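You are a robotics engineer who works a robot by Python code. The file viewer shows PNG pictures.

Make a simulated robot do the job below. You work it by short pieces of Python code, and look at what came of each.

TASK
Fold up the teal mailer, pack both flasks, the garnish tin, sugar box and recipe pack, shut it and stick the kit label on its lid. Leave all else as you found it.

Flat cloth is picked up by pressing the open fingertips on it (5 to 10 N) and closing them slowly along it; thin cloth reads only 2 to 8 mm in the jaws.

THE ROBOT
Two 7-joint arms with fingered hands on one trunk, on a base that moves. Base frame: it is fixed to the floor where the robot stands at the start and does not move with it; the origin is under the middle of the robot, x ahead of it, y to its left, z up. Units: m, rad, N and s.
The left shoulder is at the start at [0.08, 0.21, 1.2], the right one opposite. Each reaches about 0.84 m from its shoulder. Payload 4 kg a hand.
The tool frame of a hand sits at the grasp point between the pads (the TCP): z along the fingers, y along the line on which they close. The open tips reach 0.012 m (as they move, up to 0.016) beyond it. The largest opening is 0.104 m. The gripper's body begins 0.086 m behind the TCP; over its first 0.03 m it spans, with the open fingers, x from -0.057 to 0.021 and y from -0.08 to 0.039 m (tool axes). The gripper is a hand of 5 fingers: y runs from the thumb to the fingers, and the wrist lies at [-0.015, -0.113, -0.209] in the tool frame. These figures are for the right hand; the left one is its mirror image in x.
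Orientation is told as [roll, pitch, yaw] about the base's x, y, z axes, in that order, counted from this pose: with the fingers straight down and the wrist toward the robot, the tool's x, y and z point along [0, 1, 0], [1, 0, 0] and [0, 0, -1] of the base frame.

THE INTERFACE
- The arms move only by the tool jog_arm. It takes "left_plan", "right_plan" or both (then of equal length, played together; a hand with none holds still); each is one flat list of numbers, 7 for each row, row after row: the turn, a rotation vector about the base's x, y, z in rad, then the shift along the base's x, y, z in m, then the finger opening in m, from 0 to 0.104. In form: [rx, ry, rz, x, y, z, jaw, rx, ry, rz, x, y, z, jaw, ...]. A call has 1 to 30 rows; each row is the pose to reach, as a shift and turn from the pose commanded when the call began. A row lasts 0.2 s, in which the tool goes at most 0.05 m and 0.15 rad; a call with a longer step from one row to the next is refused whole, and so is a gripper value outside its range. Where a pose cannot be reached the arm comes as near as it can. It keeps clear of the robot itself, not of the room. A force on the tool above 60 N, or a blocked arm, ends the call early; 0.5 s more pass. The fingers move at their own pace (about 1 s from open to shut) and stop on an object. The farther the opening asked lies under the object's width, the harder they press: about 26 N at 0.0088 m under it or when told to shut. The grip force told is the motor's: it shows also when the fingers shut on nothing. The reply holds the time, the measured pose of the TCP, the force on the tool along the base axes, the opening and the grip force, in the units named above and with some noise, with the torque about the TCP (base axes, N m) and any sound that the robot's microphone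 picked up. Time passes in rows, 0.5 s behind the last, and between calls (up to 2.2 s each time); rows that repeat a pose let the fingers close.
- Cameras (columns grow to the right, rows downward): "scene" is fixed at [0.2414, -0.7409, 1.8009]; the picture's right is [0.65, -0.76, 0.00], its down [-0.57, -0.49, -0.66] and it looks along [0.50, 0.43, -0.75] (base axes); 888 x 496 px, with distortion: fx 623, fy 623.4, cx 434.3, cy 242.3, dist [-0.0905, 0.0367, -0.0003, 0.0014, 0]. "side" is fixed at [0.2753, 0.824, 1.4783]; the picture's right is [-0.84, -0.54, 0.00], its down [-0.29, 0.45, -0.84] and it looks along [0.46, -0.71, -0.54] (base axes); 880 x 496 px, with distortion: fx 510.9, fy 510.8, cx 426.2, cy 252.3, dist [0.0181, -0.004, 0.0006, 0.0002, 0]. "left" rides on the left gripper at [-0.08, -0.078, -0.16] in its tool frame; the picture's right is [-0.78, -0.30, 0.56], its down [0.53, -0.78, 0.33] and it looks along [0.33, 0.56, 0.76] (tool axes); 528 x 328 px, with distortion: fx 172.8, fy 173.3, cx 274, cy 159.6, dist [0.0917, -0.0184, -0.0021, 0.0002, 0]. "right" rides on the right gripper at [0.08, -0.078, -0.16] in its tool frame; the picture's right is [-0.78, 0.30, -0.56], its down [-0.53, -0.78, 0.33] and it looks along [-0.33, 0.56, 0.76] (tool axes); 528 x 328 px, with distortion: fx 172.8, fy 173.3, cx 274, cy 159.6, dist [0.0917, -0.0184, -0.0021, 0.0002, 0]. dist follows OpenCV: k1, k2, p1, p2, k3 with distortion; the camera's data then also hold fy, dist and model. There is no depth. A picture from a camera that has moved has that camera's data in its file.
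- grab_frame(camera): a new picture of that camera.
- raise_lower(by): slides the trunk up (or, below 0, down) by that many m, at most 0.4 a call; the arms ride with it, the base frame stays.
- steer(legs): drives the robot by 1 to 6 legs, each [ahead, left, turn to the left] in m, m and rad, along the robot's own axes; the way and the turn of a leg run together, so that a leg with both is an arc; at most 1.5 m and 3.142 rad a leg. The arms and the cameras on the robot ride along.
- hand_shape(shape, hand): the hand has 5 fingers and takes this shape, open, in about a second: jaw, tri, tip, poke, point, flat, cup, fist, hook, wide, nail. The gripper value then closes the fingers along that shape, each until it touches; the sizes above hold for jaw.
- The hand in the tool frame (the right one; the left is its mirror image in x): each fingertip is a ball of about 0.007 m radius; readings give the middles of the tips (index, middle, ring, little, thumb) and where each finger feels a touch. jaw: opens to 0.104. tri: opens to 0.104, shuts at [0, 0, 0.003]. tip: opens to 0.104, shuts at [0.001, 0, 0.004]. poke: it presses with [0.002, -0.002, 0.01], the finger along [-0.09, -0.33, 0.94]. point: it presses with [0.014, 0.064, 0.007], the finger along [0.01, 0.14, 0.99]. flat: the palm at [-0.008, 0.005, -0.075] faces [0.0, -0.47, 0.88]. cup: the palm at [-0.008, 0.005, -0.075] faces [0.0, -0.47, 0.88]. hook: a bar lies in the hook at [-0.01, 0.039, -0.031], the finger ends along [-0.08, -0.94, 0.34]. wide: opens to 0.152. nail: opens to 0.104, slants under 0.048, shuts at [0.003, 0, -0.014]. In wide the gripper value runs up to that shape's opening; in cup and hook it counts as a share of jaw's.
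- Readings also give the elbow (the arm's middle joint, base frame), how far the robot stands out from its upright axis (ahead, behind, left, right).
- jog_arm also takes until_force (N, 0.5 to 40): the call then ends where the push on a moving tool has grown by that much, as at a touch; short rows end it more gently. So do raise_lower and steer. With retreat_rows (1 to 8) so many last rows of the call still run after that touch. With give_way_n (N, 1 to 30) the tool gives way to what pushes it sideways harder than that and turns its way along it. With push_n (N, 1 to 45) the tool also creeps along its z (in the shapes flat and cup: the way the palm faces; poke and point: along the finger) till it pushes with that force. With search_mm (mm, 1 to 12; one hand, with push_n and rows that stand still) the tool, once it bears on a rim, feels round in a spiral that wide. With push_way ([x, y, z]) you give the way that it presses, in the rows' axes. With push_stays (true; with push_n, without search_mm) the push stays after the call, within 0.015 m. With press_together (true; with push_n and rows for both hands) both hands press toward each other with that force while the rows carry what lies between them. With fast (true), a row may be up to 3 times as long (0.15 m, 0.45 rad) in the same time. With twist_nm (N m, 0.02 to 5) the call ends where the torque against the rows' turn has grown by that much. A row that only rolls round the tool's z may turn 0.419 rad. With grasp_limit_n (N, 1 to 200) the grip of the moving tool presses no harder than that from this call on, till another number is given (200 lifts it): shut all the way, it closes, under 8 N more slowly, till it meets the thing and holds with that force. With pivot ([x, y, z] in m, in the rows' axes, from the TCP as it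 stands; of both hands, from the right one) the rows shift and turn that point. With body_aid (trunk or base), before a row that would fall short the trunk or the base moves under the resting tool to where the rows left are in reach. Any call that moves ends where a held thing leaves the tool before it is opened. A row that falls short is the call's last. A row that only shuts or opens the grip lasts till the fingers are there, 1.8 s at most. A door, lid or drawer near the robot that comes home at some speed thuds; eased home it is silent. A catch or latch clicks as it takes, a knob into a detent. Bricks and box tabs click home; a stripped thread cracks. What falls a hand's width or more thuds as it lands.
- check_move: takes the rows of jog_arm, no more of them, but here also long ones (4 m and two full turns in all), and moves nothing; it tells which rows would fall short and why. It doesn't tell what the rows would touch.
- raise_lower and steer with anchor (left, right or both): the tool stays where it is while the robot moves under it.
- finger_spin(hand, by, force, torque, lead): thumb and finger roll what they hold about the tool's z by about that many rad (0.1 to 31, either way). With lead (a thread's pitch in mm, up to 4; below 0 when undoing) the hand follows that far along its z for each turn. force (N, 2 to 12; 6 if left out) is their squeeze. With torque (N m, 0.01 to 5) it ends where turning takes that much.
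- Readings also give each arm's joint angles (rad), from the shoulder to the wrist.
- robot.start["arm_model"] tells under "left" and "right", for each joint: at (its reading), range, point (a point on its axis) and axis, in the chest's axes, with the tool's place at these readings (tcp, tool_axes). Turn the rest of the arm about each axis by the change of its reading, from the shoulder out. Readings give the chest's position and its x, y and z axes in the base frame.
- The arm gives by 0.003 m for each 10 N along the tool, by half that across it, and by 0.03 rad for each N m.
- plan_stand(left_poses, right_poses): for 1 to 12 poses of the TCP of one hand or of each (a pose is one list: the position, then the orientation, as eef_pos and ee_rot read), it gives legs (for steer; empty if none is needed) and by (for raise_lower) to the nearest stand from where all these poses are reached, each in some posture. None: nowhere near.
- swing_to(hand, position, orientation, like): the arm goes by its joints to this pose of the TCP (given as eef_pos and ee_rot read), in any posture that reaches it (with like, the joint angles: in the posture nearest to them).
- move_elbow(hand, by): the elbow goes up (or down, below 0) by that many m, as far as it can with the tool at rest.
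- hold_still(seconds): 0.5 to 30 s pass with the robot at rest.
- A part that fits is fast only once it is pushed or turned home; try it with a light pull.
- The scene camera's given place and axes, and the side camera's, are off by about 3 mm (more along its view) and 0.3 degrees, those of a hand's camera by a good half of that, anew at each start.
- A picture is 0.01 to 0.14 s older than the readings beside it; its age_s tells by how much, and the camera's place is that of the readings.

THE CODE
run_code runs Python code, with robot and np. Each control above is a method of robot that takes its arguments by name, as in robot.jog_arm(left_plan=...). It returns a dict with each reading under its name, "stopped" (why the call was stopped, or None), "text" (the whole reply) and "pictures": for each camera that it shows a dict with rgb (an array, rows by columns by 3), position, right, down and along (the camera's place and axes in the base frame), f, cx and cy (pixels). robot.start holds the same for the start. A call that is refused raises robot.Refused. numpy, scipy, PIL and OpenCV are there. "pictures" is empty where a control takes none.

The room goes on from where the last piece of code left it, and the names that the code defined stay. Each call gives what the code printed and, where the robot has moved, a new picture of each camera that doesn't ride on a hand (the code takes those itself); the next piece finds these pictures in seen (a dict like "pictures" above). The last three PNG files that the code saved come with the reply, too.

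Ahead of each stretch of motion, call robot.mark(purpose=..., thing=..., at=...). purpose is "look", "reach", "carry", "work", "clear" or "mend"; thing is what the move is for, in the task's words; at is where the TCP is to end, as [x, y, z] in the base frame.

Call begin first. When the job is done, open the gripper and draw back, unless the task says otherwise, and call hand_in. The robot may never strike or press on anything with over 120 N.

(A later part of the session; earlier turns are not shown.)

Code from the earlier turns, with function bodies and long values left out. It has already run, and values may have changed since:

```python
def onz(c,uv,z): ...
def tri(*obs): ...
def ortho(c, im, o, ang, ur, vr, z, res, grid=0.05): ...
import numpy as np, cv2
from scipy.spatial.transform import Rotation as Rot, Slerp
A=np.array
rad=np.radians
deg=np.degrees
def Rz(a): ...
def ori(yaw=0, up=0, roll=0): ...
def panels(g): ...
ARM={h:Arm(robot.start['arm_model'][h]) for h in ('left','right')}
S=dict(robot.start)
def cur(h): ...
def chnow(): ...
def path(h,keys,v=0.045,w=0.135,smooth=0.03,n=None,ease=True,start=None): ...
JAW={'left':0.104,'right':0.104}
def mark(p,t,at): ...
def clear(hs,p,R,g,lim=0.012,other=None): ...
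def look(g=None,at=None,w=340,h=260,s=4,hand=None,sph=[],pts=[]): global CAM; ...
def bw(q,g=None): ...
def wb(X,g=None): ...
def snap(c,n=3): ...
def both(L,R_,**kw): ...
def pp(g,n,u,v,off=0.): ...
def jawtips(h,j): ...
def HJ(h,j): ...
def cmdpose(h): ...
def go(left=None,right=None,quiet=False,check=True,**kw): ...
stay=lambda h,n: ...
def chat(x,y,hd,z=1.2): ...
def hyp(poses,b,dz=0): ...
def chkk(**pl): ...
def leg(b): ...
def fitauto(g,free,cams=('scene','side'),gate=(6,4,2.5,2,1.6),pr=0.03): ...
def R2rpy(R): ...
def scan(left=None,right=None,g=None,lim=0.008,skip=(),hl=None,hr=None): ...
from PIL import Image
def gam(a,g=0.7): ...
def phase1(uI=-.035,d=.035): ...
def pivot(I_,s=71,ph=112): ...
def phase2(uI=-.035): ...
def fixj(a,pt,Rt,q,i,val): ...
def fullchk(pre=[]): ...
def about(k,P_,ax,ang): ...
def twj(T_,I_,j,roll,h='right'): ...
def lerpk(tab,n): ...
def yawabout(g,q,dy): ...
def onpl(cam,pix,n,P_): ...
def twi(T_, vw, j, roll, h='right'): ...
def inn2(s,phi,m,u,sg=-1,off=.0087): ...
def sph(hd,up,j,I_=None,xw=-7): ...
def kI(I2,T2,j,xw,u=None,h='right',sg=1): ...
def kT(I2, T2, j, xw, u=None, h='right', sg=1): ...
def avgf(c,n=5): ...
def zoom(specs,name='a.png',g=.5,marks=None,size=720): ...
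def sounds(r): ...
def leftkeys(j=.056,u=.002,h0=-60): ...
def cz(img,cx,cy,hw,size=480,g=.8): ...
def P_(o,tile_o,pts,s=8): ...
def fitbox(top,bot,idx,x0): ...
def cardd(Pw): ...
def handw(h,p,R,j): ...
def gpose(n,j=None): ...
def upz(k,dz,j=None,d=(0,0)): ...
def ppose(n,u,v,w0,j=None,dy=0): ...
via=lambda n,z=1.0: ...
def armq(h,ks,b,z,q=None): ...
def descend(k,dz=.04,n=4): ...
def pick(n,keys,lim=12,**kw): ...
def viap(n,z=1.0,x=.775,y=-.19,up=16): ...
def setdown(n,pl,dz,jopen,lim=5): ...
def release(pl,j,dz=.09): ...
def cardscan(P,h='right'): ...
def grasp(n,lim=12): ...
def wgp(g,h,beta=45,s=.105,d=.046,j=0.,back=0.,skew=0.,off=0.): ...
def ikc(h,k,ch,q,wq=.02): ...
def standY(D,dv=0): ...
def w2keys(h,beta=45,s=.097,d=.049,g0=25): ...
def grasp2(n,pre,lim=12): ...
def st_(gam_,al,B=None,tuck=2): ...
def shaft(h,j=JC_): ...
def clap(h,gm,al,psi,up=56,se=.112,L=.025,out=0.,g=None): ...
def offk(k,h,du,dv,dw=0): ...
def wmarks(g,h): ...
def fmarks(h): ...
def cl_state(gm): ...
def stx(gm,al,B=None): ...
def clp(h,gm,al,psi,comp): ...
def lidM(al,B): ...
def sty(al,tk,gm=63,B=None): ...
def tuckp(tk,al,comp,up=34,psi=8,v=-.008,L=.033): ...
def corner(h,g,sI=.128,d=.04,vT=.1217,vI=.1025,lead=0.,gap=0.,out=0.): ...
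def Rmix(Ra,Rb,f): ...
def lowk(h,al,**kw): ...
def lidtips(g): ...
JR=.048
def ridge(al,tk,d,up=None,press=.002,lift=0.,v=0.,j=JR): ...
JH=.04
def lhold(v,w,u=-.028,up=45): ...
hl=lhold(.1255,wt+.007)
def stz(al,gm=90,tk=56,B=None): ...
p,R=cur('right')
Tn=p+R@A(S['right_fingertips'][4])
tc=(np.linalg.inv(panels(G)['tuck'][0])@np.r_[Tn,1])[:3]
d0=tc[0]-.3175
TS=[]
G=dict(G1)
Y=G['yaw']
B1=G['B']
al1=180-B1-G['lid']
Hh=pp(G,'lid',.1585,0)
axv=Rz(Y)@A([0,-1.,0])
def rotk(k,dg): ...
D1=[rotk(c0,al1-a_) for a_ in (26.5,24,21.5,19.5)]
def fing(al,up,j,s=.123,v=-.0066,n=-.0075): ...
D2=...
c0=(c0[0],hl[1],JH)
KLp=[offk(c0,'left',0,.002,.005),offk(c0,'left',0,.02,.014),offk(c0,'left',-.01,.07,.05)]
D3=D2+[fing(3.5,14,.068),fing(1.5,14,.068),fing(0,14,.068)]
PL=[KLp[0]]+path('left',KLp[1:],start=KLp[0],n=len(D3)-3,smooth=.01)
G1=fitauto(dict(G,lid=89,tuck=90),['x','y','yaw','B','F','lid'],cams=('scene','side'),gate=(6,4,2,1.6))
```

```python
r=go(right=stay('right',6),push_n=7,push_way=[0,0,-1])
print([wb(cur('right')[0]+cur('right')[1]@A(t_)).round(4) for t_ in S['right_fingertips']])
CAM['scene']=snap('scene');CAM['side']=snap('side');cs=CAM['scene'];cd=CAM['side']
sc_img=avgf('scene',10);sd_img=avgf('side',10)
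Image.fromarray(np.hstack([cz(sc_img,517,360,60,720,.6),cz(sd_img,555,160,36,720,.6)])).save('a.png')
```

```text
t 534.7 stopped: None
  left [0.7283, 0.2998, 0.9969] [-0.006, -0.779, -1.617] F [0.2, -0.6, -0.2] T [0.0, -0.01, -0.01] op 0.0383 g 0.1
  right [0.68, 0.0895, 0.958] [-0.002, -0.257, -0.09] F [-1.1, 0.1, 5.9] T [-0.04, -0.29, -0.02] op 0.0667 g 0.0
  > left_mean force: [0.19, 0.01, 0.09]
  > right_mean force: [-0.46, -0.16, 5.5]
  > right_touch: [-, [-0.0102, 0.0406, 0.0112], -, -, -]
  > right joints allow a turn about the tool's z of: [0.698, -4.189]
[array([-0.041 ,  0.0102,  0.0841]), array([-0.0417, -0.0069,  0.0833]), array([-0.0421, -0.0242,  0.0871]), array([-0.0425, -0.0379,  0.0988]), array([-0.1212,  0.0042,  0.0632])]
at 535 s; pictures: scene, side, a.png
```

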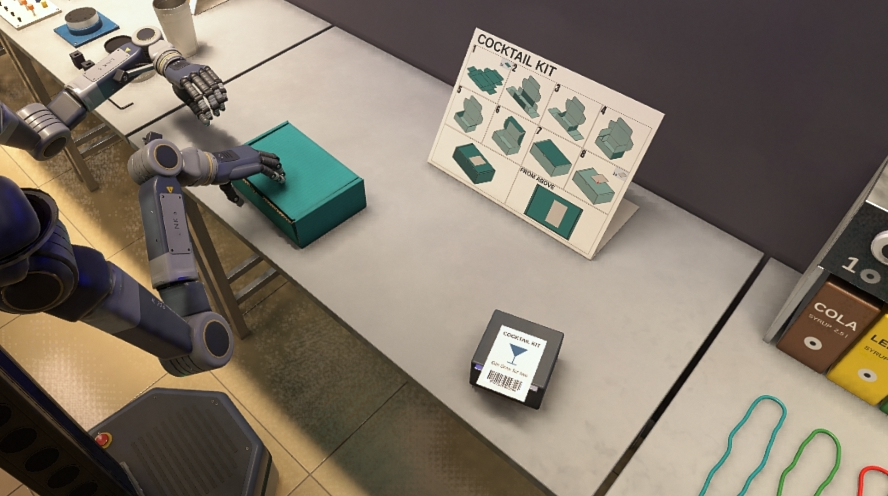

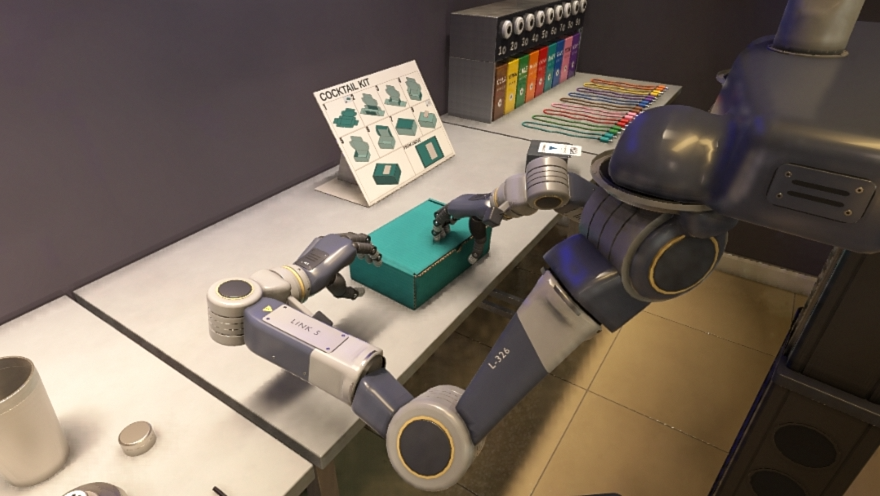

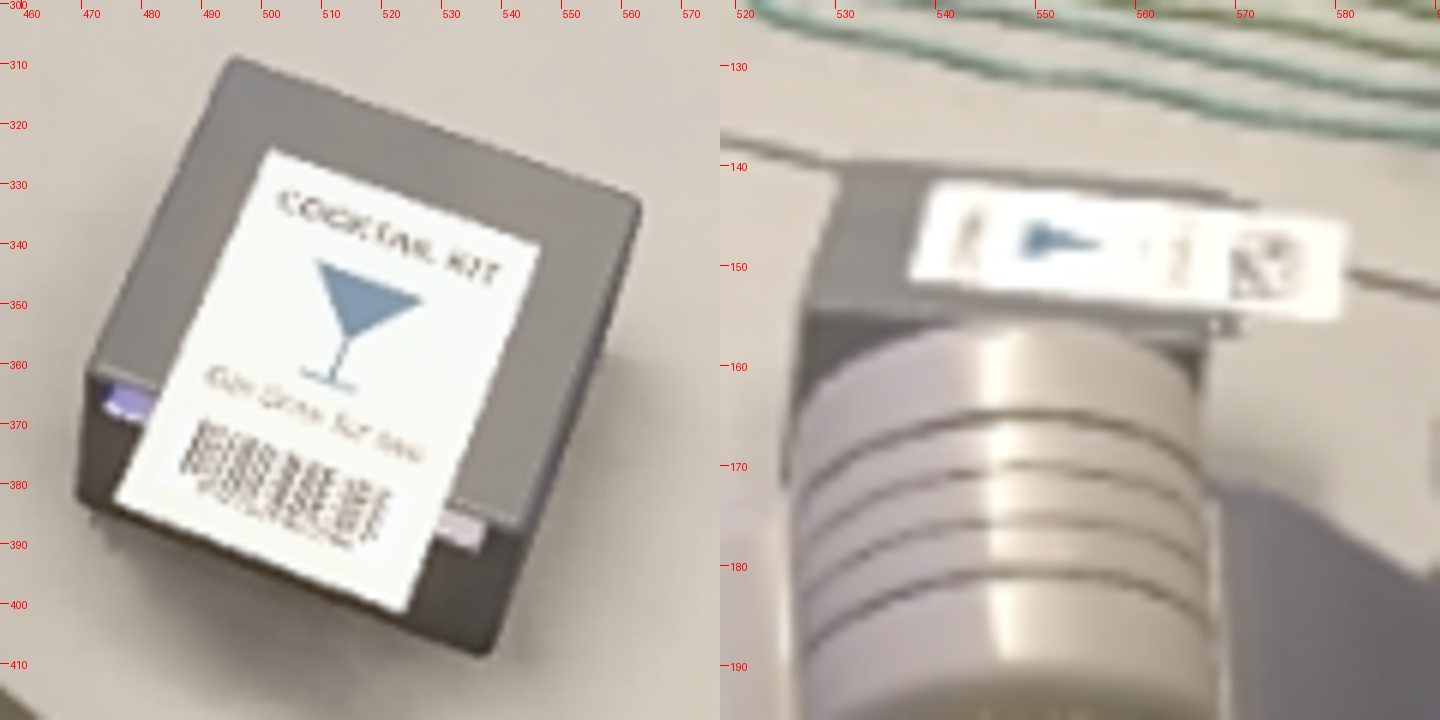

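```python
a_=P_((457,300),(0,0),[(269,146),(542,246),(406,614),(112,500)],6)
b_=P_((519,124),(720,0),[(907,280),(935,181),(1350,221),(1340,321)],10)
LC=[]
for x_,y_ in zip(a_,b_):
    X_,e=tri((cs,x_),(cd,y_));LC.append(X_);print(X_.round(4),e)
LC=A(LC);zl=LC[:,2].mean();LC2=A([onz(cs,x_,zl) for x_ in a_]);print(zl,LC2.round(4),[np.linalg.norm(LC2[i]-LC2[i-1]).round(4) for i in range(4)])
dirl=(LC2[0]+LC2[1]-LC2[2]-LC2[3])/2;print('yaw',deg(np.arctan2(dirl[1],dirl[0])),LC2.mean(0))
d_=P_((457,300),(0,0),[(230,55),(642,201),(520,528),(85,372)],6)
print('disp top',tri((cs,d_[0]),(cd,P_((519,124),(720,0),[(803,312)],10)[0])),tri((cs,d_[1]),(cd,P_((519,124),(720,0),[(840,160)],10)[0])))
print(A([onz(cs,x_,zl-.001) for x_ in d_]).round(4))
print('disp foot',A([onz(cs,x_,.88) for x_ in P_((457,300),(0,0),[(76,500),(490,660)],6)]).round(4))
print('bar',A([onz(cs,x_,zl-.002) for x_ in P_((457,300),(0,0),[(102,412),(478,551)],6)]).round(4))
im=ortho(cs,gam(sc_img,.6),LC2.mean(0)[:2],np.arctan2(dirl[1],dirl[0]),(-.09,.11),(-.09,.09),zl,.00025,.02);im.save('a.png')
Image.fromarray(cz(d0,555,160,36,900,.5)).save('b.png')
```

```text
[ 0.7374 -0.4616  0.9556] [0.2, 0.12]
[ 0.7589 -0.5353  0.9561] [0.04, 0.02]
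[ 0.6492 -0.5691  0.9557] [0.04, 0.02]
[ 0.6272 -0.4948  0.9558] [0.08, 0.04]
0.9557935534348716 [[ 0.7376 -0.4616  0.9558]
 [ 0.759  -0.5352  0.9558]
 [ 0.6492 -0.5692  0.9558]
 [ 0.6271 -0.4948  0.9558]] [np.float64(0.1154), np.float64(0.0767), np.float64(0.1149), np.float64(0.0776)]
yaw 16.94718507577198 [ 0.6932 -0.5152  0.9558]
disp top (array([ 0.7562, -0.4345,  0.9517]), [0.44, 0.26]) (array([ 0.7915, -0.5467,  0.9519]), [0.56, 0.31])
[[ 0.7551 -0.4354  0.9548]
 [ 0.7886 -0.5476  0.9548]
 [ 0.6874 -0.5771  0.9548]
 [ 0.6519 -0.4666  0.9548]]
disp foot [[ 0.6552 -0.4653  0.88  ]
 [ 0.6892 -0.5787  0.88  ]]
bar [[ 0.6461 -0.4768  0.9538]
 [ 0.6758 -0.5725  0.9538]]
Traceback (most recent call last):
  File "code211", line 14, in <module>
    Image.fromarray(cz(d0,555,160,36,900,.5)).save('b.png')
                    ~~^^^^^^^^^^^^^^^^^^^^^^
  File "code157", line 6, in cz
    x0,y0=int(cx-hw),int(cy-hw);im=Image.fromarray(gam(img,g)).crop((x0,y0,x0+2*hw,y0+2*hw)).resize((size,size),Image.BICUBIC)
                                   ~~~~~~~~~~~~~~~^^^^^^^^^^^^
IndexError: tuple index out of range
at 535 s; pictures: a.png
```

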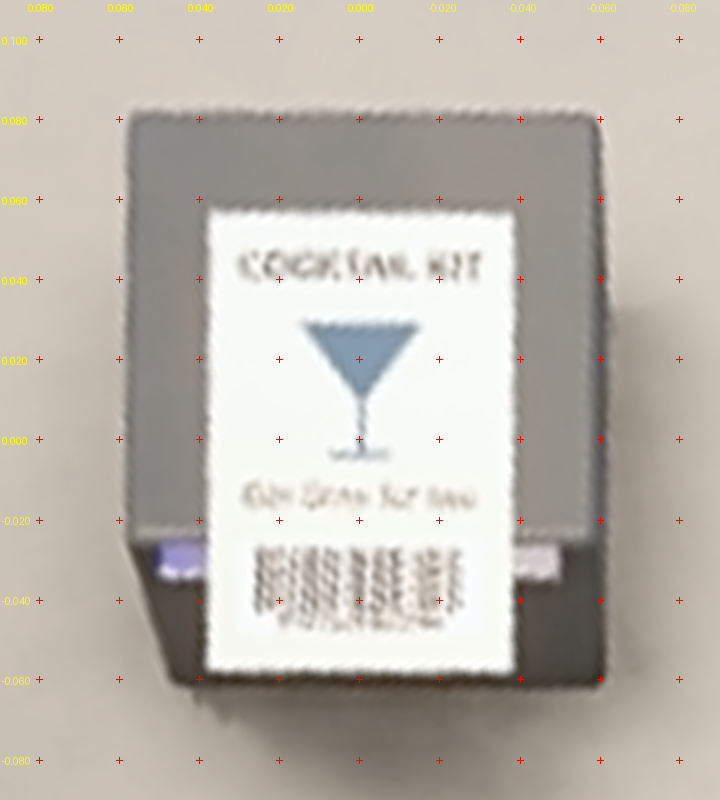

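```python
G=dict(G1,lid=91.5,tuck=90,wL=90,wR=90);Y=G['yaw']
LCc=LC2.mean(0);LYAW=deg(np.arctan2(dirl[1],dirl[0]));eL=Rz(LYAW)@A([1.,0,0]);fL=Rz(LYAW)@A([0,1.,0])
DEP=.0115
def labp(up=80,back=0.,dz=0.,j=.03):
    R=ori(LYAW,up);c=LCc+eL*(-.0575+DEP-back)+fL*.004+[0,0,-.0006+dz];return (c-R@A([0,0,.003]),R,j)
wl=.0775
def putp(tilt=17,back=0.,dz=0.,j=0.):
    R=ori(Y,90-tilt);far=bw([.0575,-.0206+.004,wl+dz]);c=far-R[:,2]*(.115-DEP)-Rz(Y)@A([back,0,0]);return (c-R@A([0,0,.003]),R,j)
pre=labp(back=.05);via=(A([.66,-.25,1.03]),ori(6,76),0.)
c0=cmdpose('right')+(.068,)
seq=[labp(back=.05),labp(),labp(75,.01,.05),via,putp(dz=.04),putp(),putp(back=.04)]
lp=(bw([.04,-.02,.09]),ori(Y-55,30),0.)
for b,z in (((.17,-.05,-7),1.23),((.20,-.08,-7),1.23),((.14,-.10,-7),1.12),((.12,-.08,-7),1.23)):
    ch=chat(b[0],b[1],b[2],z);q=A([1.2,.6,-.6,1.3,-.6,1.2,.3]);print(b,z)
    for k in [seq[0]]*2+seq:
        q,e,el=ikc('right',k,ch,q)
        print('  ',q.round(2).tolist(),round(e,4),el.round(2))
    q=A(S['left_joint angles'])
    for k in (lp,lp): q,e,el=ikc('left',k,ch,q)
    print('  L',q.round(2).tolist(),round(e,4),el.round(2))
k=putp();print(clear(HJ('right',0.),k[0],k[1],G,.02));k=labp();print(clear(HJ('right',.03),k[0],k[1],G,.03))
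```

```text
(0.17, -0.05, -7) 1.23
   [1.44, 0.47, -0.79, 0.89, -0.67, 1.43, 1.13] 0.0 [ 0.21 -0.39  0.96]
   [1.44, 0.47, -0.79, 0.89, -0.67, 1.43, 1.13] 0.0 [ 0.21 -0.39  0.96]
   [1.44, 0.47, -0.79, 0.89, -0.67, 1.43, 1.13] 0.0 [ 0.21 -0.39  0.96]
   [1.28, 0.5, -0.77, 0.83, -0.6, 1.35, 1.05] 0.0 [ 0.23 -0.4   0.96]
   [1.43, 0.49, -0.83, 1.13, -0.76, 1.19, 1.3] 0.0 [ 0.21 -0.4   0.96]
   [1.13, -0.4, -0.82, 1.82, -1.17, 0.71, 1.0] 0.0 [ 0.17 -0.15  0.96]
   [1.5, -1.12, -1.29, 1.07, -0.77, 0.88, -0.48] 0.0001 [0.22 0.01 1.11]
   [1.55, -1.05, -1.27, 0.94, -0.75, 0.98, -0.48] 0.0 [ 0.23 -0.    1.09]
   [1.41, -1.06, -1.21, 1.04, -0.72, 1.0, -0.49] 0.0 [ 0.19 -0.    1.09]
  L [0.8, 0.82, -0.87, 1.23, -1.57, 1.08, 2.08] 0.0 [0.43 0.29 1.02]
(0.2, -0.08, -7) 1.23
   [1.56, 0.3, -0.74, 1.07, -0.84, 1.48, 1.22] 0.0 [ 0.23 -0.37  0.94]
   [1.56, 0.3, -0.74, 1.07, -0.84, 1.48, 1.22] 0.0 [ 0.23 -0.37  0.94]
   [1.56, 0.3, -0.74, 1.07, -0.84, 1.48, 1.22] 0.0 [ 0.23 -0.37  0.94]
   [1.4, 0.34, -0.74, 1.03, -0.76, 1.36, 1.14] 0.0 [ 0.24 -0.38  0.94]
   [1.52, 0.32, -0.77, 1.3, -0.94, 1.25, 1.4] 0.0 [ 0.23 -0.38  0.94]
   [1.17, -0.63, -0.75, 1.9, -1.29, 0.86, 0.96] 0.0 [ 0.19 -0.12  1.  ]
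   [1.42, -1.12, -1.3, 1.03, -0.66, 0.94, -0.6] 0.0001 [ 0.23 -0.02  1.1 ]
   [1.48, -1.05, -1.29, 0.9, -0.64, 1.03, -0.59] 0.0 [ 0.24 -0.03  1.09]
   [1.34, -1.06, -1.23, 0.99, -0.61, 1.06, -0.6] 0.0 [ 0.21 -0.03  1.09]
  L [0.92, 0.75, -0.86, 1.33, -1.6, 1.17, 2.08] 0.0 [0.43 0.27 1.  ]
(0.14, -0.1, -7) 1.12
   [1.5, 0.38, -0.86, 1.4, -0.8, 1.1, 1.41] 0.0 [ 0.17 -0.41  0.84]
   [1.5, 0.38, -0.86, 1.4, -0.8, 1.1, 1.41] 0.0 [ 0.17 -0.41  0.84]
   [1.5, 0.38, -0.86, 1.4, -0.8, 1.1, 1.41] 0.0 [ 0.17 -0.41  0.84]
   [1.33, 0.44, -0.84, 1.33, -0.72, 0.98, 1.31] 0.0 [ 0.19 -0.43  0.84]
   [1.43, 0.53, -0.92, 1.51, -0.86, 0.85, 1.59] 0.0 [ 0.18 -0.46  0.86]
   [1.46, -0.34, -1.48, 2.02, -1.84, 0.33, 1.61] 0.0001 [ 0.17 -0.21  0.84]
   [1.7, -0.92, -2.3, 1.01, -2.59, -0.73, 1.77] 0.0001 [ 0.24 -0.09  0.93]
   [1.73, -0.86, -2.33, 0.93, -2.61, -0.8, 1.87] 0.0 [ 0.24 -0.1   0.92]
   [1.6, -0.81, -2.29, 1.05, -2.56, -0.83, 1.81] 0.0 [ 0.21 -0.11  0.9 ]
  L [0.8, 1.11, -0.81, 1.1, -1.44, 1.22, 2.18] 0.0 [0.44 0.28 0.98]
(0.12, -0.08, -7) 1.23
   [1.29, 0.46, -0.79, 0.9, -0.61, 1.31, 1.05] 0.0 [ 0.18 -0.42  0.96]
   [1.29, 0.46, -0.79, 0.9, -0.61, 1.31, 1.05] 0.0 [ 0.18 -0.42  0.96]
   [1.29, 0.46, -0.79, 0.9, -0.61, 1.31, 1.05] 0.0 [ 0.18 -0.42  0.96]
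   [1.11, 0.52, -0.76, 0.8, -0.52, 1.25, 0.96] 0.0 [ 0.2  -0.43  0.96]
   [1.28, 0.5, -0.84, 1.11, -0.69, 1.06, 1.22] 0.0 [ 0.18 -0.43  0.96]
   [1.25, -0.22, -1.21, 1.69, -0.84, 0.46, 0.7] 0.0 [ 0.14 -0.23  0.94]
   [1.72, -1.12, -1.41, 0.75, -0.71, 0.94, -0.63] 0.0001 [ 0.23 -0.03  1.1 ]
   [1.81, -1.06, -1.41, 0.59, -0.7, 1.05, -0.63] 0.0 [ 0.24 -0.04  1.09]
   [1.64, -1.05, -1.35, 0.74, -0.67, 1.04, -0.61] 0.0 [ 0.2  -0.04  1.09]
  L [0.71, 0.98, -0.85, 0.91, -1.41, 1.1, 1.91] 0.0 [0.41 0.27 1.05]
F-thP:8 lid-thP:7 tuck-thP:9
at 535 s; pictures: none, as the robot has not moved
```

```python
def dense(ks): return path('right',ks[1:],start=ks[0],v=.04)
seqd=dense([labp(back=.05),labp()])+dense([labp(),labp(76,.015,.04),via,putp(dz=.04),putp()])+[putp(back=.04)]
for b,z in (((.13,.03,-7),1.13),((.14,.0,-7),1.23),((.15,.04,-15),1.13),((.12,.06,-7),1.08)):
    ch=chat(b[0],b[1],b[2],z);q=A([1.1,.8,-.7,.9,-.6,1.2,1.]);print(b,z)
    q,e,el=ikc('right',seqd[0],ch,q)
    for i,k in enumerate(seqd):
        q,e,el=ikc('right',k,ch,q)
        if i%4==1 or i>=len(seqd)-2: print('  ',i,q.round(2).tolist(),round(e,4),el.round(2))
    q=A(S['left_joint angles'])
    for k in (lp,lp): q,e,el=ikc('left',k,ch,q)
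    print('  L',q.round(2).tolist(),round(e,4),el.round(2))
print(S['right_joint angles'],S['robot x, y, heading'],S['chest position'])
```

```text
Traceback (most recent call last):
  File "code213", line 2, in <module>
    seqd=dense([labp(back=.05),labp()])+dense([labp(),labp(76,.015,.04),via,putp(dz=.04),putp()])+[putp(back=.04)]
         ~~~~~^^^^^^^^^^^^^^^^^^^^^^^^^
  File "code213", line 1, in dense
    def dense(ks): return path('right',ks[1:],start=ks[0],v=.04)
                          ~~~~^^^^^^^^^^^^^^^^^^^^^^^^^^^^^^^^^^
TypeError: dense() takes 1 positional argument but 4 were given
at 535 s; pictures: none, as the robot has not moved
```

```python
from scipy.ndimage import uniform_filter1d
def path(h,keys,v=0.045,w=0.135,smooth=0.03,n=None,ease=True,start=None):
    ks_=[start or (tuple(cmdpose(h))+(JAW[h],))]+list(keys);X_=[];qp=None;M_=20
    for a_,b_ in zip(ks_[:-1],ks_[1:]):
        rv=Rot.from_matrix(b_[1]@a_[1].T).as_rotvec();m_=max(1,int(np.ceil(M_*max(np.linalg.norm(A(b_[0])-a_[0])/v,np.linalg.norm(rv)/w))))
        for i_ in range(0 if not X_ else 1,m_+1):
            f_=i_/m_;q_=(Rot.from_rotvec(rv*f_)*Rot.from_matrix(a_[1])).as_quat()
            if qp is not None and q_@qp<0: q_=-q_
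            qp=q_;X_.append(np.r_[A(a_[0])*(1-f_)+A(b_[0])*f_,q_,a_[2]*(1-f_)+b_[2]*f_])
    X_=A(X_);N_=len(X_);k_=min(int(M_*smooth/v/2),(N_-1)//2)
    if k_>0:
        Xp=np.vstack([2*X_[0]-X_[k_:0:-1],X_,2*X_[-1]-X_[-2:-k_-2:-1]]);X_=uniform_filter1d(Xp,2*k_+1,axis=0)[k_:-k_]
    n=n or int(np.ceil((N_-1)/M_+(1.5 if ease else 0)))
    sp=np.ones(n)
    if ease and n>2: sp[0]=.55;sp[-1]=.35;sp[-2]=.75
    tt=np.cumsum(sp)/sp.sum()*(N_-1);out=[]
    for t_ in tt:
        i_=min(int(t_),N_-2);f_=t_-i_;x_=X_[i_]*(1-f_)+X_[i_+1]*f_
        out.append((x_[:3],Rot.from_quat(x_[3:7]).as_matrix(),float(np.clip(x_[7],0,.104))))
    out[-1]=(A(keys[-1][0],float),keys[-1][1],keys[-1][2]);return out
dns=lambda ks_: path('right',ks_[1:],start=ks_[0],v=.04)
seqd=dns([labp(back=.05),labp()])+dns([labp(),labp(76,.015,.04),via,putp(dz=.04),putp()])+[putp(back=.04)]
print(max(np.linalg.norm(a_[0]-b_[0]) for a_,b_ in zip(seqd[:-1],seqd[1:])),len(seqd))
for b,z in (((.13,.03,-7),1.13),((.14,.0,-7),1.23),((.15,.04,-15),1.13),((.12,.06,-7),1.08)):
    ch=chat(b[0],b[1],b[2],z);q=A([1.1,.8,-.7,.9,-.6,1.2,1.]);print(b,z)
    q,e,el=ikc('right',seqd[0],ch,q)
    for i,k in enumerate(seqd):
        q,e,el=ikc('right',k,ch,q)
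        if i%4==2 or i>=len(seqd)-2: print('  ',i,q.round(2).tolist(),round(e,4),el.round(2))
    q=A(S['left_joint angles'])
    for k in (lp,lp): q,e,el=ikc('left',k,ch,q)
    print('  L',q.round(2).tolist(),round(e,4),el.round(2))
print(S['right_joint angles'],S['robot x, y, heading'],S['chest position'])
```

```text
0.040000000000000015 23
(0.13, 0.03, -7) 1.13
   2 [1.15, 0.81, -0.69, 0.7, -0.53, 1.28, 1.21] 0.0 [ 0.23 -0.39  0.91]
   6 [1.36, 0.58, -0.86, 1.38, -0.77, 0.84, 1.47] 0.0 [ 0.18 -0.34  0.87]
   10 [1.39, 0.26, -1.15, 1.85, -1.18, 0.37, 1.58] 0.0 [ 0.17 -0.26  0.84]
   14 [0.92, 0.32, -1.38, 1.91, -1.3, -0.4, 1.48] 0.0 [ 0.21 -0.28  0.84]
   18 [0.02, 0.64, -1.13, 1.59, -1.24, -1.09, 1.45] 0.0 [ 0.35 -0.23  0.89]
   21 [-0.16, 0.68, -1.12, 1.37, -1.29, -1.2, 1.58] 0.0 [ 0.36 -0.2   0.89]
   22 [-0.15, 0.61, -1.16, 1.48, -1.33, -1.26, 1.52] 0.0 [ 0.35 -0.2   0.88]
  L [0.57, 1.08, -0.85, 1.16, -1.61, 1.0, 2.37] 0.0 [0.46 0.35 0.98]
(0.14, 0.0, -7) 1.23
   2 [1.06, 0.74, -0.66, 0.43, -0.5, 1.47, 0.98] 0.0 [ 0.25 -0.4   1.  ]
   6 [1.34, 0.37, -0.81, 1.25, -0.79, 1.02, 1.23] 0.0 [ 0.19 -0.31  0.95]
   10 [1.3, -0.1, -0.92, 1.67, -1.07, 0.71, 1.14] 0.0 [ 0.17 -0.18  0.93]
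   14 [1.39, -0.53, -1.25, 1.68, -1.08, 0.53, 0.62] 0.0 [ 0.16 -0.06  0.98]
   18 [1.53, -1.04, -1.27, 1.32, -1.01, 0.74, -0.08] 0.0 [0.19 0.05 1.08]
   21 [1.63, -1.06, -1.21, 1.03, -0.94, 0.92, -0.29] 0.0 [0.22 0.05 1.09]
   22 [1.49, -1.07, -1.14, 1.15, -0.92, 0.94, -0.28] 0.0 [0.18 0.05 1.09]
  L [0.64, 0.89, -0.88, 1.11, -1.56, 0.96, 2.1] 0.0 [0.43 0.33 1.03]
(0.15, 0.04, -15) 1.13
   2 [0.97, 0.85, -0.69, 0.62, -0.49, 1.29, 1.19] 0.0 [ 0.23 -0.39  0.92]
   6 [1.19, 0.61, -0.87, 1.33, -0.72, 0.83, 1.44] 0.0 [ 0.17 -0.34  0.88]
   10 [1.21, 0.32, -1.15, 1.81, -1.06, 0.33, 1.51] 0.0 [ 0.16 -0.27  0.84]
   14 [0.69, 0.31, -1.25, 1.88, -1.29, -0.35, 1.47] 0.0 [ 0.2  -0.26  0.84]
   18 [-0.13, 0.63, -1.08, 1.56, -1.25, -1.04, 1.45] 0.0 [ 0.34 -0.22  0.88]
   21 [-0.3, 0.68, -1.08, 1.35, -1.31, -1.16, 1.6] 0.0 [ 0.35 -0.19  0.89]
   22 [-0.29, 0.6, -1.11, 1.46, -1.35, -1.22, 1.53] 0.0 [ 0.33 -0.2   0.88]
  L [0.77, 0.94, -0.79, 1.4, -1.75, 1.09, 2.48] 0.0 [0.48 0.35 0.94]
(0.12, 0.06, -7) 1.08
   2 [1.13, 0.94, -0.67, 0.63, -0.51, 1.26, 1.29] 0.0 [ 0.23 -0.38  0.89]
   6 [1.33, 0.75, -0.84, 1.33, -0.72, 0.8, 1.56] 0.0 [ 0.18 -0.35  0.85]
   10 [1.39, 0.6, -1.23, 1.85, -1.02, 0.17, 1.71] 0.0 [ 0.16 -0.32  0.83]
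   14 [0.94, 0.7, -1.44, 1.97, -0.93, -0.61, 1.45] 0.0 [ 0.25 -0.33  0.85]
   18 [0.16, 0.83, -1.24, 1.69, -1.0, -1.14, 1.37] 0.0 [ 0.37 -0.24  0.87]
   21 [-0.0, 0.83, -1.25, 1.51, -1.08, -1.23, 1.49] 0.0 [ 0.38 -0.2   0.87]
   22 [0.01, 0.76, -1.3, 1.62, -1.12, -1.31, 1.42] 0.0 [ 0.37 -0.2   0.86]
  L [0.48, 1.21, -0.84, 1.1, -1.61, 1.0, 2.48] 0.0 [0.48 0.37 0.96]
[0.19, 0.476, -1.075, 1.943, -0.267, -1.578, 0.846] [0.2141, 0.1535, -0.128] [0.2193, 0.1546, 1.2313]
at 535 s; pictures: none, as the robot has not moved
```

```python
import inspect
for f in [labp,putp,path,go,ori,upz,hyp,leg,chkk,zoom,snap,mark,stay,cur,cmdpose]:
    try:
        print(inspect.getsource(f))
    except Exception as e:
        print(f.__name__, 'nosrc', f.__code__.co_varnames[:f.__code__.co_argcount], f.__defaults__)
print(cur('right'),cur('left'))
print(G,Y,wl,LCc,LYAW,via,lp)
from PIL import Image
for c in ['scene','side','right']:
    p=robot.grab_frame(camera=c)
    Image.fromarray(p['pictures'][c]['rgb']).save(f'now_{c}.png')
```

```text
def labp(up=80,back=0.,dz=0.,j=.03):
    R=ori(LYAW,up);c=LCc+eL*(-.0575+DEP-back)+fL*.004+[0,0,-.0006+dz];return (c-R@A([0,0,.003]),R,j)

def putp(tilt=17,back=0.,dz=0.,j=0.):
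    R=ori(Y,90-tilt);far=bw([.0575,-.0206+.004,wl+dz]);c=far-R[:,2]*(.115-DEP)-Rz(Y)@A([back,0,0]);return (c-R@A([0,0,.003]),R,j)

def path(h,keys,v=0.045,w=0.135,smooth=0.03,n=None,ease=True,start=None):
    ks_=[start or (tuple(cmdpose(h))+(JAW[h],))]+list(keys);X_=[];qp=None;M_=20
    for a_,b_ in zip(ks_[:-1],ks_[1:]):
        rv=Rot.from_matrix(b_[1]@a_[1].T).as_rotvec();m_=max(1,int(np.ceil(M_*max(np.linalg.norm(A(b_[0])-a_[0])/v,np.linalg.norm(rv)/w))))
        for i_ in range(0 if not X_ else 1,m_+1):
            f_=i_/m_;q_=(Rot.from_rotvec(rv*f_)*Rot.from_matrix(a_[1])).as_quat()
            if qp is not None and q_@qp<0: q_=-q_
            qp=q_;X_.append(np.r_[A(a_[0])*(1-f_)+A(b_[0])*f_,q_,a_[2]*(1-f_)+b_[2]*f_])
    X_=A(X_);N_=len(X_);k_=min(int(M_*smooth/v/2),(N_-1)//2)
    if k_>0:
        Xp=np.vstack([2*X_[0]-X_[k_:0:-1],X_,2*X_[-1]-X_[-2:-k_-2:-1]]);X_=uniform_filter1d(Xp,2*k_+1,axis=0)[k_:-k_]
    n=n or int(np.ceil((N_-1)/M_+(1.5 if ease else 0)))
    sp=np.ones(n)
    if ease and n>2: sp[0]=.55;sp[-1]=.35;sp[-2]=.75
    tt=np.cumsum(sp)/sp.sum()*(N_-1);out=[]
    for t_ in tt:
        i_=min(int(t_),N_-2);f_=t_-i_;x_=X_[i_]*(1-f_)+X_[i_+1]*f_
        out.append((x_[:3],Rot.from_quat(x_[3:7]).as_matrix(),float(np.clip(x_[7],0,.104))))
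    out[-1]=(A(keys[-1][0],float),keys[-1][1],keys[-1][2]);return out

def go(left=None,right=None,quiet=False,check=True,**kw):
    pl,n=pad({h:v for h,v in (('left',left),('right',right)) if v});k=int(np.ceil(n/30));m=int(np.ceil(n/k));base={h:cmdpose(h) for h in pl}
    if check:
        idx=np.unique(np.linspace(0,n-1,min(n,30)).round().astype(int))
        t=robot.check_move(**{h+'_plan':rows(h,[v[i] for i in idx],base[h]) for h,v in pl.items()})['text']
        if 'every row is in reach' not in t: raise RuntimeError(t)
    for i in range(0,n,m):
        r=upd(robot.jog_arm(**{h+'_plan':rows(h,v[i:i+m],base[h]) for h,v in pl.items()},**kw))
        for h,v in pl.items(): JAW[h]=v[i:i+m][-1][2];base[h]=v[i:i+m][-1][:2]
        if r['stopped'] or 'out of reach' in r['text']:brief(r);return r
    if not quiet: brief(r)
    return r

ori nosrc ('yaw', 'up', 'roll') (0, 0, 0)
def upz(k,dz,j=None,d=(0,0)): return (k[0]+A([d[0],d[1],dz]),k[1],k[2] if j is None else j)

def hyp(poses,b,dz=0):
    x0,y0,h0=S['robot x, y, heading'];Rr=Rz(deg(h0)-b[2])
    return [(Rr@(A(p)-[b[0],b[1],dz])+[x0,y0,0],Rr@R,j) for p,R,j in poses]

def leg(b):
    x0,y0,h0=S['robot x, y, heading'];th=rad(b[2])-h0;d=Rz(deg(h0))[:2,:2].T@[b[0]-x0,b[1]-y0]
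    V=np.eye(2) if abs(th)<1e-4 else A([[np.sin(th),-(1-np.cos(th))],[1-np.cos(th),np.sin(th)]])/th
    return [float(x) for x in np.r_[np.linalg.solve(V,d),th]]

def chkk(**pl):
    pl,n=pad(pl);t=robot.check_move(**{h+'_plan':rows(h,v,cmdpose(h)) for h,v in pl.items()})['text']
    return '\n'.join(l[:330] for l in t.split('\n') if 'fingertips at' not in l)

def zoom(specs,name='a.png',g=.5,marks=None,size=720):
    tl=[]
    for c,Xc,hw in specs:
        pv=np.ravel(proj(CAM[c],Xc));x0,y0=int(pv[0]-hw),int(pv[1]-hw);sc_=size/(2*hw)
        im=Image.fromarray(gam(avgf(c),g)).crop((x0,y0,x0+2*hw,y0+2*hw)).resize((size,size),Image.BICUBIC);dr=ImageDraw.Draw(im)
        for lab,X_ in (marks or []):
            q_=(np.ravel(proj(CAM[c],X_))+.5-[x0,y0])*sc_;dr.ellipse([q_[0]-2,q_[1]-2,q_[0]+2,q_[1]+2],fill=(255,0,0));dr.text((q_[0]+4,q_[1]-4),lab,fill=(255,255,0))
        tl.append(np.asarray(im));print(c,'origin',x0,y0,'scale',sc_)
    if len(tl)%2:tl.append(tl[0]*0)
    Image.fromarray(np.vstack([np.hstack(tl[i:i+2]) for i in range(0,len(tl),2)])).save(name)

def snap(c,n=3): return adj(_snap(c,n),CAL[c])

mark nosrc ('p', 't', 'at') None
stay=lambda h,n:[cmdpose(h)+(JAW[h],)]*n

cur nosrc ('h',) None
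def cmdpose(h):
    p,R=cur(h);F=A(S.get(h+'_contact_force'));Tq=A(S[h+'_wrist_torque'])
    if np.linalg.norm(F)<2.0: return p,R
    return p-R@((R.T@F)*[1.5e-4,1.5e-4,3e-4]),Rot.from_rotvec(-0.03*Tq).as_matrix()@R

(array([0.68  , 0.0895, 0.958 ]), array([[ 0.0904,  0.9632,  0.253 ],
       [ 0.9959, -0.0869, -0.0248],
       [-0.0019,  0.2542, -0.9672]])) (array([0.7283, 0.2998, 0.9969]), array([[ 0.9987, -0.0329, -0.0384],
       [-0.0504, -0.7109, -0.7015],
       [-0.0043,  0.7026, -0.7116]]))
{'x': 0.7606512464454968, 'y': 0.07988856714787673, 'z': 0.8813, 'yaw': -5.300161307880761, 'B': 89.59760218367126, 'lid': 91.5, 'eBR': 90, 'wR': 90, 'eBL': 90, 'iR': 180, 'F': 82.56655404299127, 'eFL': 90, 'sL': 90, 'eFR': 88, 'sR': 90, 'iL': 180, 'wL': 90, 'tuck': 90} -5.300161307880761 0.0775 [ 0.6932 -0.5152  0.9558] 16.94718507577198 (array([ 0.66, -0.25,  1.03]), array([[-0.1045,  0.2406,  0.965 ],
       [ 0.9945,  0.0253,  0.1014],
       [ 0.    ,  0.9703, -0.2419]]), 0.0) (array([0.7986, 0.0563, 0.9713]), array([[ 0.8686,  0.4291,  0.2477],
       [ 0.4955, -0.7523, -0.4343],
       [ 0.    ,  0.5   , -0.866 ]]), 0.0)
at 535 s; pictures: now_scene.png, now_side.png, now_right.png
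```

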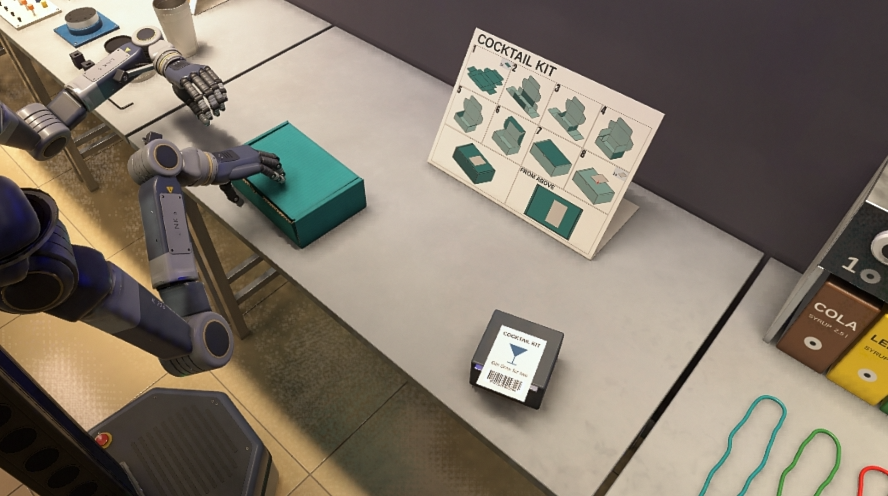

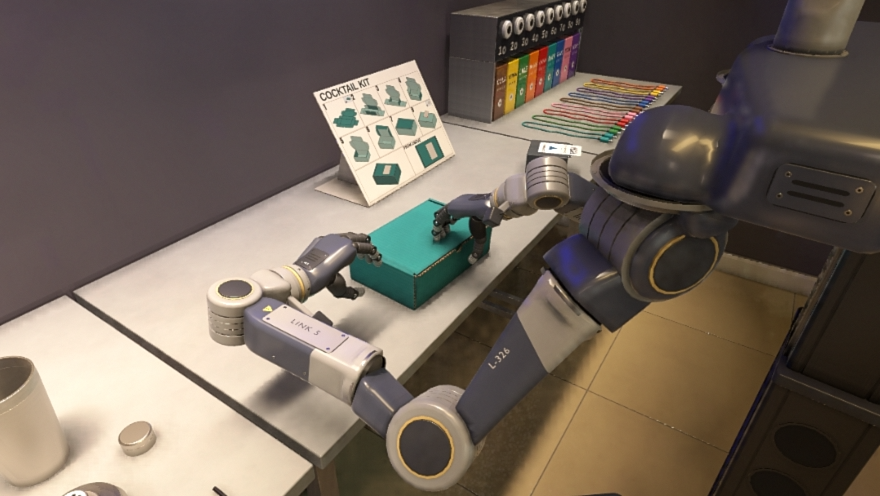

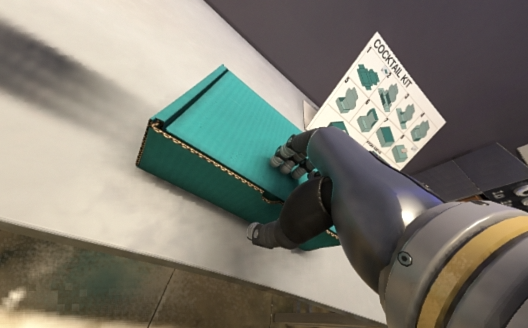

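```python
for c in ['scene','side','right','left']: CAM[c]=snap(c)
a=avgf('scene');b=avgf('side')
im=np.hstack([np.asarray(Image.fromarray(gam(a,.8)).crop((430,130,640,260)).resize((1050,650),Image.LANCZOS)),np.asarray(Image.fromarray(gam(a,.8)).crop((455,295,585,425)).resize((650,650),Image.LANCZOS))])
Image.fromarray(im).save('a.png')
im=np.hstack([np.asarray(Image.fromarray(gam(b,.8)).crop((515,125,605,175)).resize((900,500),Image.LANCZOS)),np.asarray(Image.fromarray(gam(b,.8)).crop((360,125,460,195)).resize((714,500),Image.LANCZOS))])
Image.fromarray(im).save('b.png')
print(S.keys());print(DEP,eL,fL)
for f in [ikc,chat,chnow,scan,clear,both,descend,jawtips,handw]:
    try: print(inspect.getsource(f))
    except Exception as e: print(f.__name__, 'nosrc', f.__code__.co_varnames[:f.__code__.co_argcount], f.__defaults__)
```

```text
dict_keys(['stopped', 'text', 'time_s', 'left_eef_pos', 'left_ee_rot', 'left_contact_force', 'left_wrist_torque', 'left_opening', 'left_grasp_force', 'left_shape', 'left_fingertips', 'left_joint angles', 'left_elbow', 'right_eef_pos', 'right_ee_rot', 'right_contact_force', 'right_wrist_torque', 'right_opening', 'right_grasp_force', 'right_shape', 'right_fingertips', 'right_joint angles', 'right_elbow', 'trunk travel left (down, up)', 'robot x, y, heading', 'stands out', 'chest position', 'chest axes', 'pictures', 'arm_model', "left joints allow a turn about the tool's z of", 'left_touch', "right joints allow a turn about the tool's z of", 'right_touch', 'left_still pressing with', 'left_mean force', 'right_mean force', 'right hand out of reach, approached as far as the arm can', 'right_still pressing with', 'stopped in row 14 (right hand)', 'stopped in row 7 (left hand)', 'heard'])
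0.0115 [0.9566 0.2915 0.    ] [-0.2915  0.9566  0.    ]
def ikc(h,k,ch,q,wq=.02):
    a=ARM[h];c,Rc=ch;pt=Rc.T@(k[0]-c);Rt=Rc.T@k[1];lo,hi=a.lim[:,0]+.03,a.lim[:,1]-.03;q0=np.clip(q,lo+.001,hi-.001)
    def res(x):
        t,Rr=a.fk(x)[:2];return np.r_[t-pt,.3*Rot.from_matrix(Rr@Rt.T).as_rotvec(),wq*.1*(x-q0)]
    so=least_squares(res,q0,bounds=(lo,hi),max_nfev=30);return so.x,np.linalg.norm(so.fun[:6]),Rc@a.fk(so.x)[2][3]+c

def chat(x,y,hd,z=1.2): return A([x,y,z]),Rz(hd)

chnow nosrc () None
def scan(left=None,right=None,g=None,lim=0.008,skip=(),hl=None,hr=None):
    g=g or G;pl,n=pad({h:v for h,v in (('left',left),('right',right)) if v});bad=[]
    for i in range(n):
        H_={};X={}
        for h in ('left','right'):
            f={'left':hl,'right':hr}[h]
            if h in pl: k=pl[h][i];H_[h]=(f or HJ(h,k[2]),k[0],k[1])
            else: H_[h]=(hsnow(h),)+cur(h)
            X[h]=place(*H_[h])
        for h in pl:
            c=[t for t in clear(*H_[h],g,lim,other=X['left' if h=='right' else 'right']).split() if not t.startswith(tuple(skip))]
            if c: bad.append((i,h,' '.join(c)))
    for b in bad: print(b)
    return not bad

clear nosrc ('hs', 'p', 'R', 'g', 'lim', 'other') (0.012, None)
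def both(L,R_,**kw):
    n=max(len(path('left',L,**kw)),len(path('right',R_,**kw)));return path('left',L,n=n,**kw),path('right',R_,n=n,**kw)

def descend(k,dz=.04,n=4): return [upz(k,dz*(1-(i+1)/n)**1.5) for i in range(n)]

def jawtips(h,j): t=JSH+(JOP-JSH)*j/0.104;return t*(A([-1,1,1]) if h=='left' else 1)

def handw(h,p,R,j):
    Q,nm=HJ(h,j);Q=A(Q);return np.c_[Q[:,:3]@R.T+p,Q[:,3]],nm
at 535 s; pictures: a.png, b.png
```

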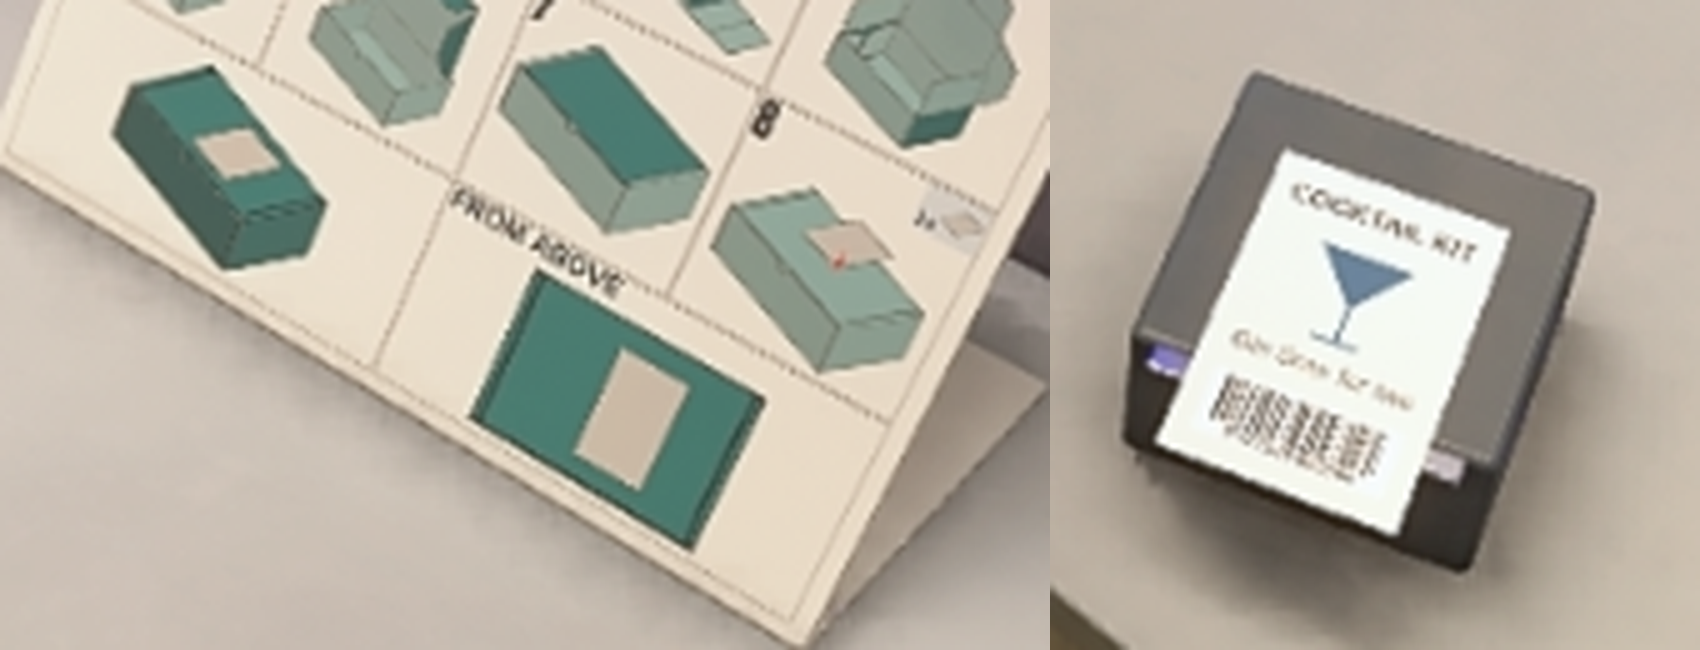

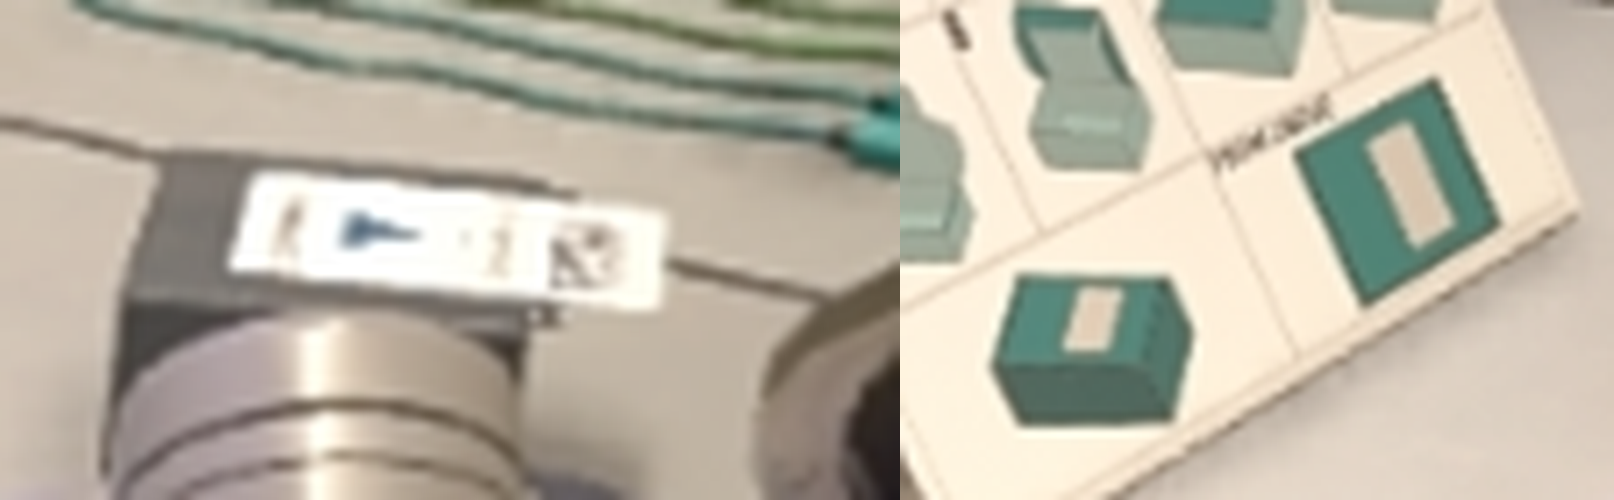

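```python
kR1=(A([.672,.085,1.0]),ori(Y,16),.06)
kR2=(A([.63,.0,1.13]),ori(0,35),.035)
kL2=(A([.78,.33,1.14]),ori(-70,35),.03)
Lp,Rp=both([kL2],[kR1,kR2])
print(len(Lp),scan(left=Lp,right=Rp,lim=.004))
print(chkk(left=Lp,right=Rp))
qR=A(S['right_joint angles']);qL=A(S['left_joint angles']);ch=chnow()
for k in Rp: qR,e,el=ikc('right',k,ch,qR)
for k in Lp: qL,e2,el2=ikc('left',k,ch,qL)
print(qR,e,qL,e2)
print(S['chest position'],S['chest axes'],S['robot x, y, heading'],S['trunk travel left (down, up)'],S['stands out'])
# after the drive
chh=chat(.13,.03,-7,1.231)
ks=(A([.55,-.50,1.10]),ori(LYAW,75),.03)
qs,e,el=ikc('right',ks,chh,A([1.15,0.81,-0.69,0.7,-0.53,1.28,1.21]));print(qs,e,el)
for f in np.linspace(0,1,9):
    q=qR*(1-f)+qs*f;t,Rr=ARM['right'].fk(q)[:2];p=chh[1]@t+chh[0];R=chh[1]@Rr
    Q,nm=handw('right',p,R,.03);print(round(f,2),p,R[:,2],'lowest',(Q[:,2]-Q[:,3]).min().round(3))
print(labp(),labp(back=.05))
```

```text
7 True
every row is in reach
[ 0.4569  0.579  -0.9615  2.4872 -0.1072 -1.688   0.5243] 2.4535023210546986e-06 [ 0.998   1.0696 -0.752   1.3739 -1.2623  1.4304  2.2318] 1.0158168551408937e-06
[0.2193, 0.1546, 1.2313] [[0.9922, -0.1248, -0.0015], [0.1248, 0.9922, -0.0009], [0.0016, 0.0007, 1.0]] [0.2141, 0.1535, -0.128] [-0.606, 0.234] [0.549, 0.27, 0.48, 0.321]
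[ 1.5602  0.6427 -0.8026  1.2489 -0.7645  1.1906  1.5773] 3.242084407649678e-05 [ 0.1484 -0.3528  0.9833]
0.0 [ 0.5413 -0.1233  1.1302] [ 0.5749  0.0023 -0.8182] lowest 1.107
0.12 [ 0.6112 -0.1698  1.1743] [ 0.7509 -0.0159 -0.6603] lowest 1.148
0.25 [ 0.6589 -0.2307  1.2133] [ 0.8778 -0.0712 -0.4738] lowest 1.168
0.38 [ 0.6841 -0.2939  1.2409] [ 0.9492 -0.1164 -0.2925] lowest 1.148
0.5 [ 0.6905 -0.352   1.2511] [ 0.9813 -0.1188 -0.1512] lowest 1.126
0.62 [ 0.6813 -0.4022  1.2403] [ 0.9946 -0.0696 -0.0774] lowest 1.1
0.75 [ 0.6567 -0.4446  1.2081] [ 0.9964  0.0213 -0.0822] lowest 1.071
0.88 [ 0.6138 -0.4782  1.1586] [ 0.978   0.1407 -0.154 ] lowest 1.037
1.0 [ 0.55 -0.5   1.1 ] [ 0.924   0.2816 -0.2588] lowest 1.003
(array([ 0.6453, -0.5256,  0.9557]), array([[-0.2915,  0.1661,  0.942 ],
       [ 0.9566,  0.0506,  0.2871],
       [ 0.    ,  0.9848, -0.1736]]), 0.03) (array([ 0.5974, -0.5402,  0.9557]), array([[-0.2915,  0.1661,  0.942 ],
       [ 0.9566,  0.0506,  0.2871],
       [ 0.    ,  0.9848, -0.1736]]), 0.03)
at 535 s; pictures: scene, side
```

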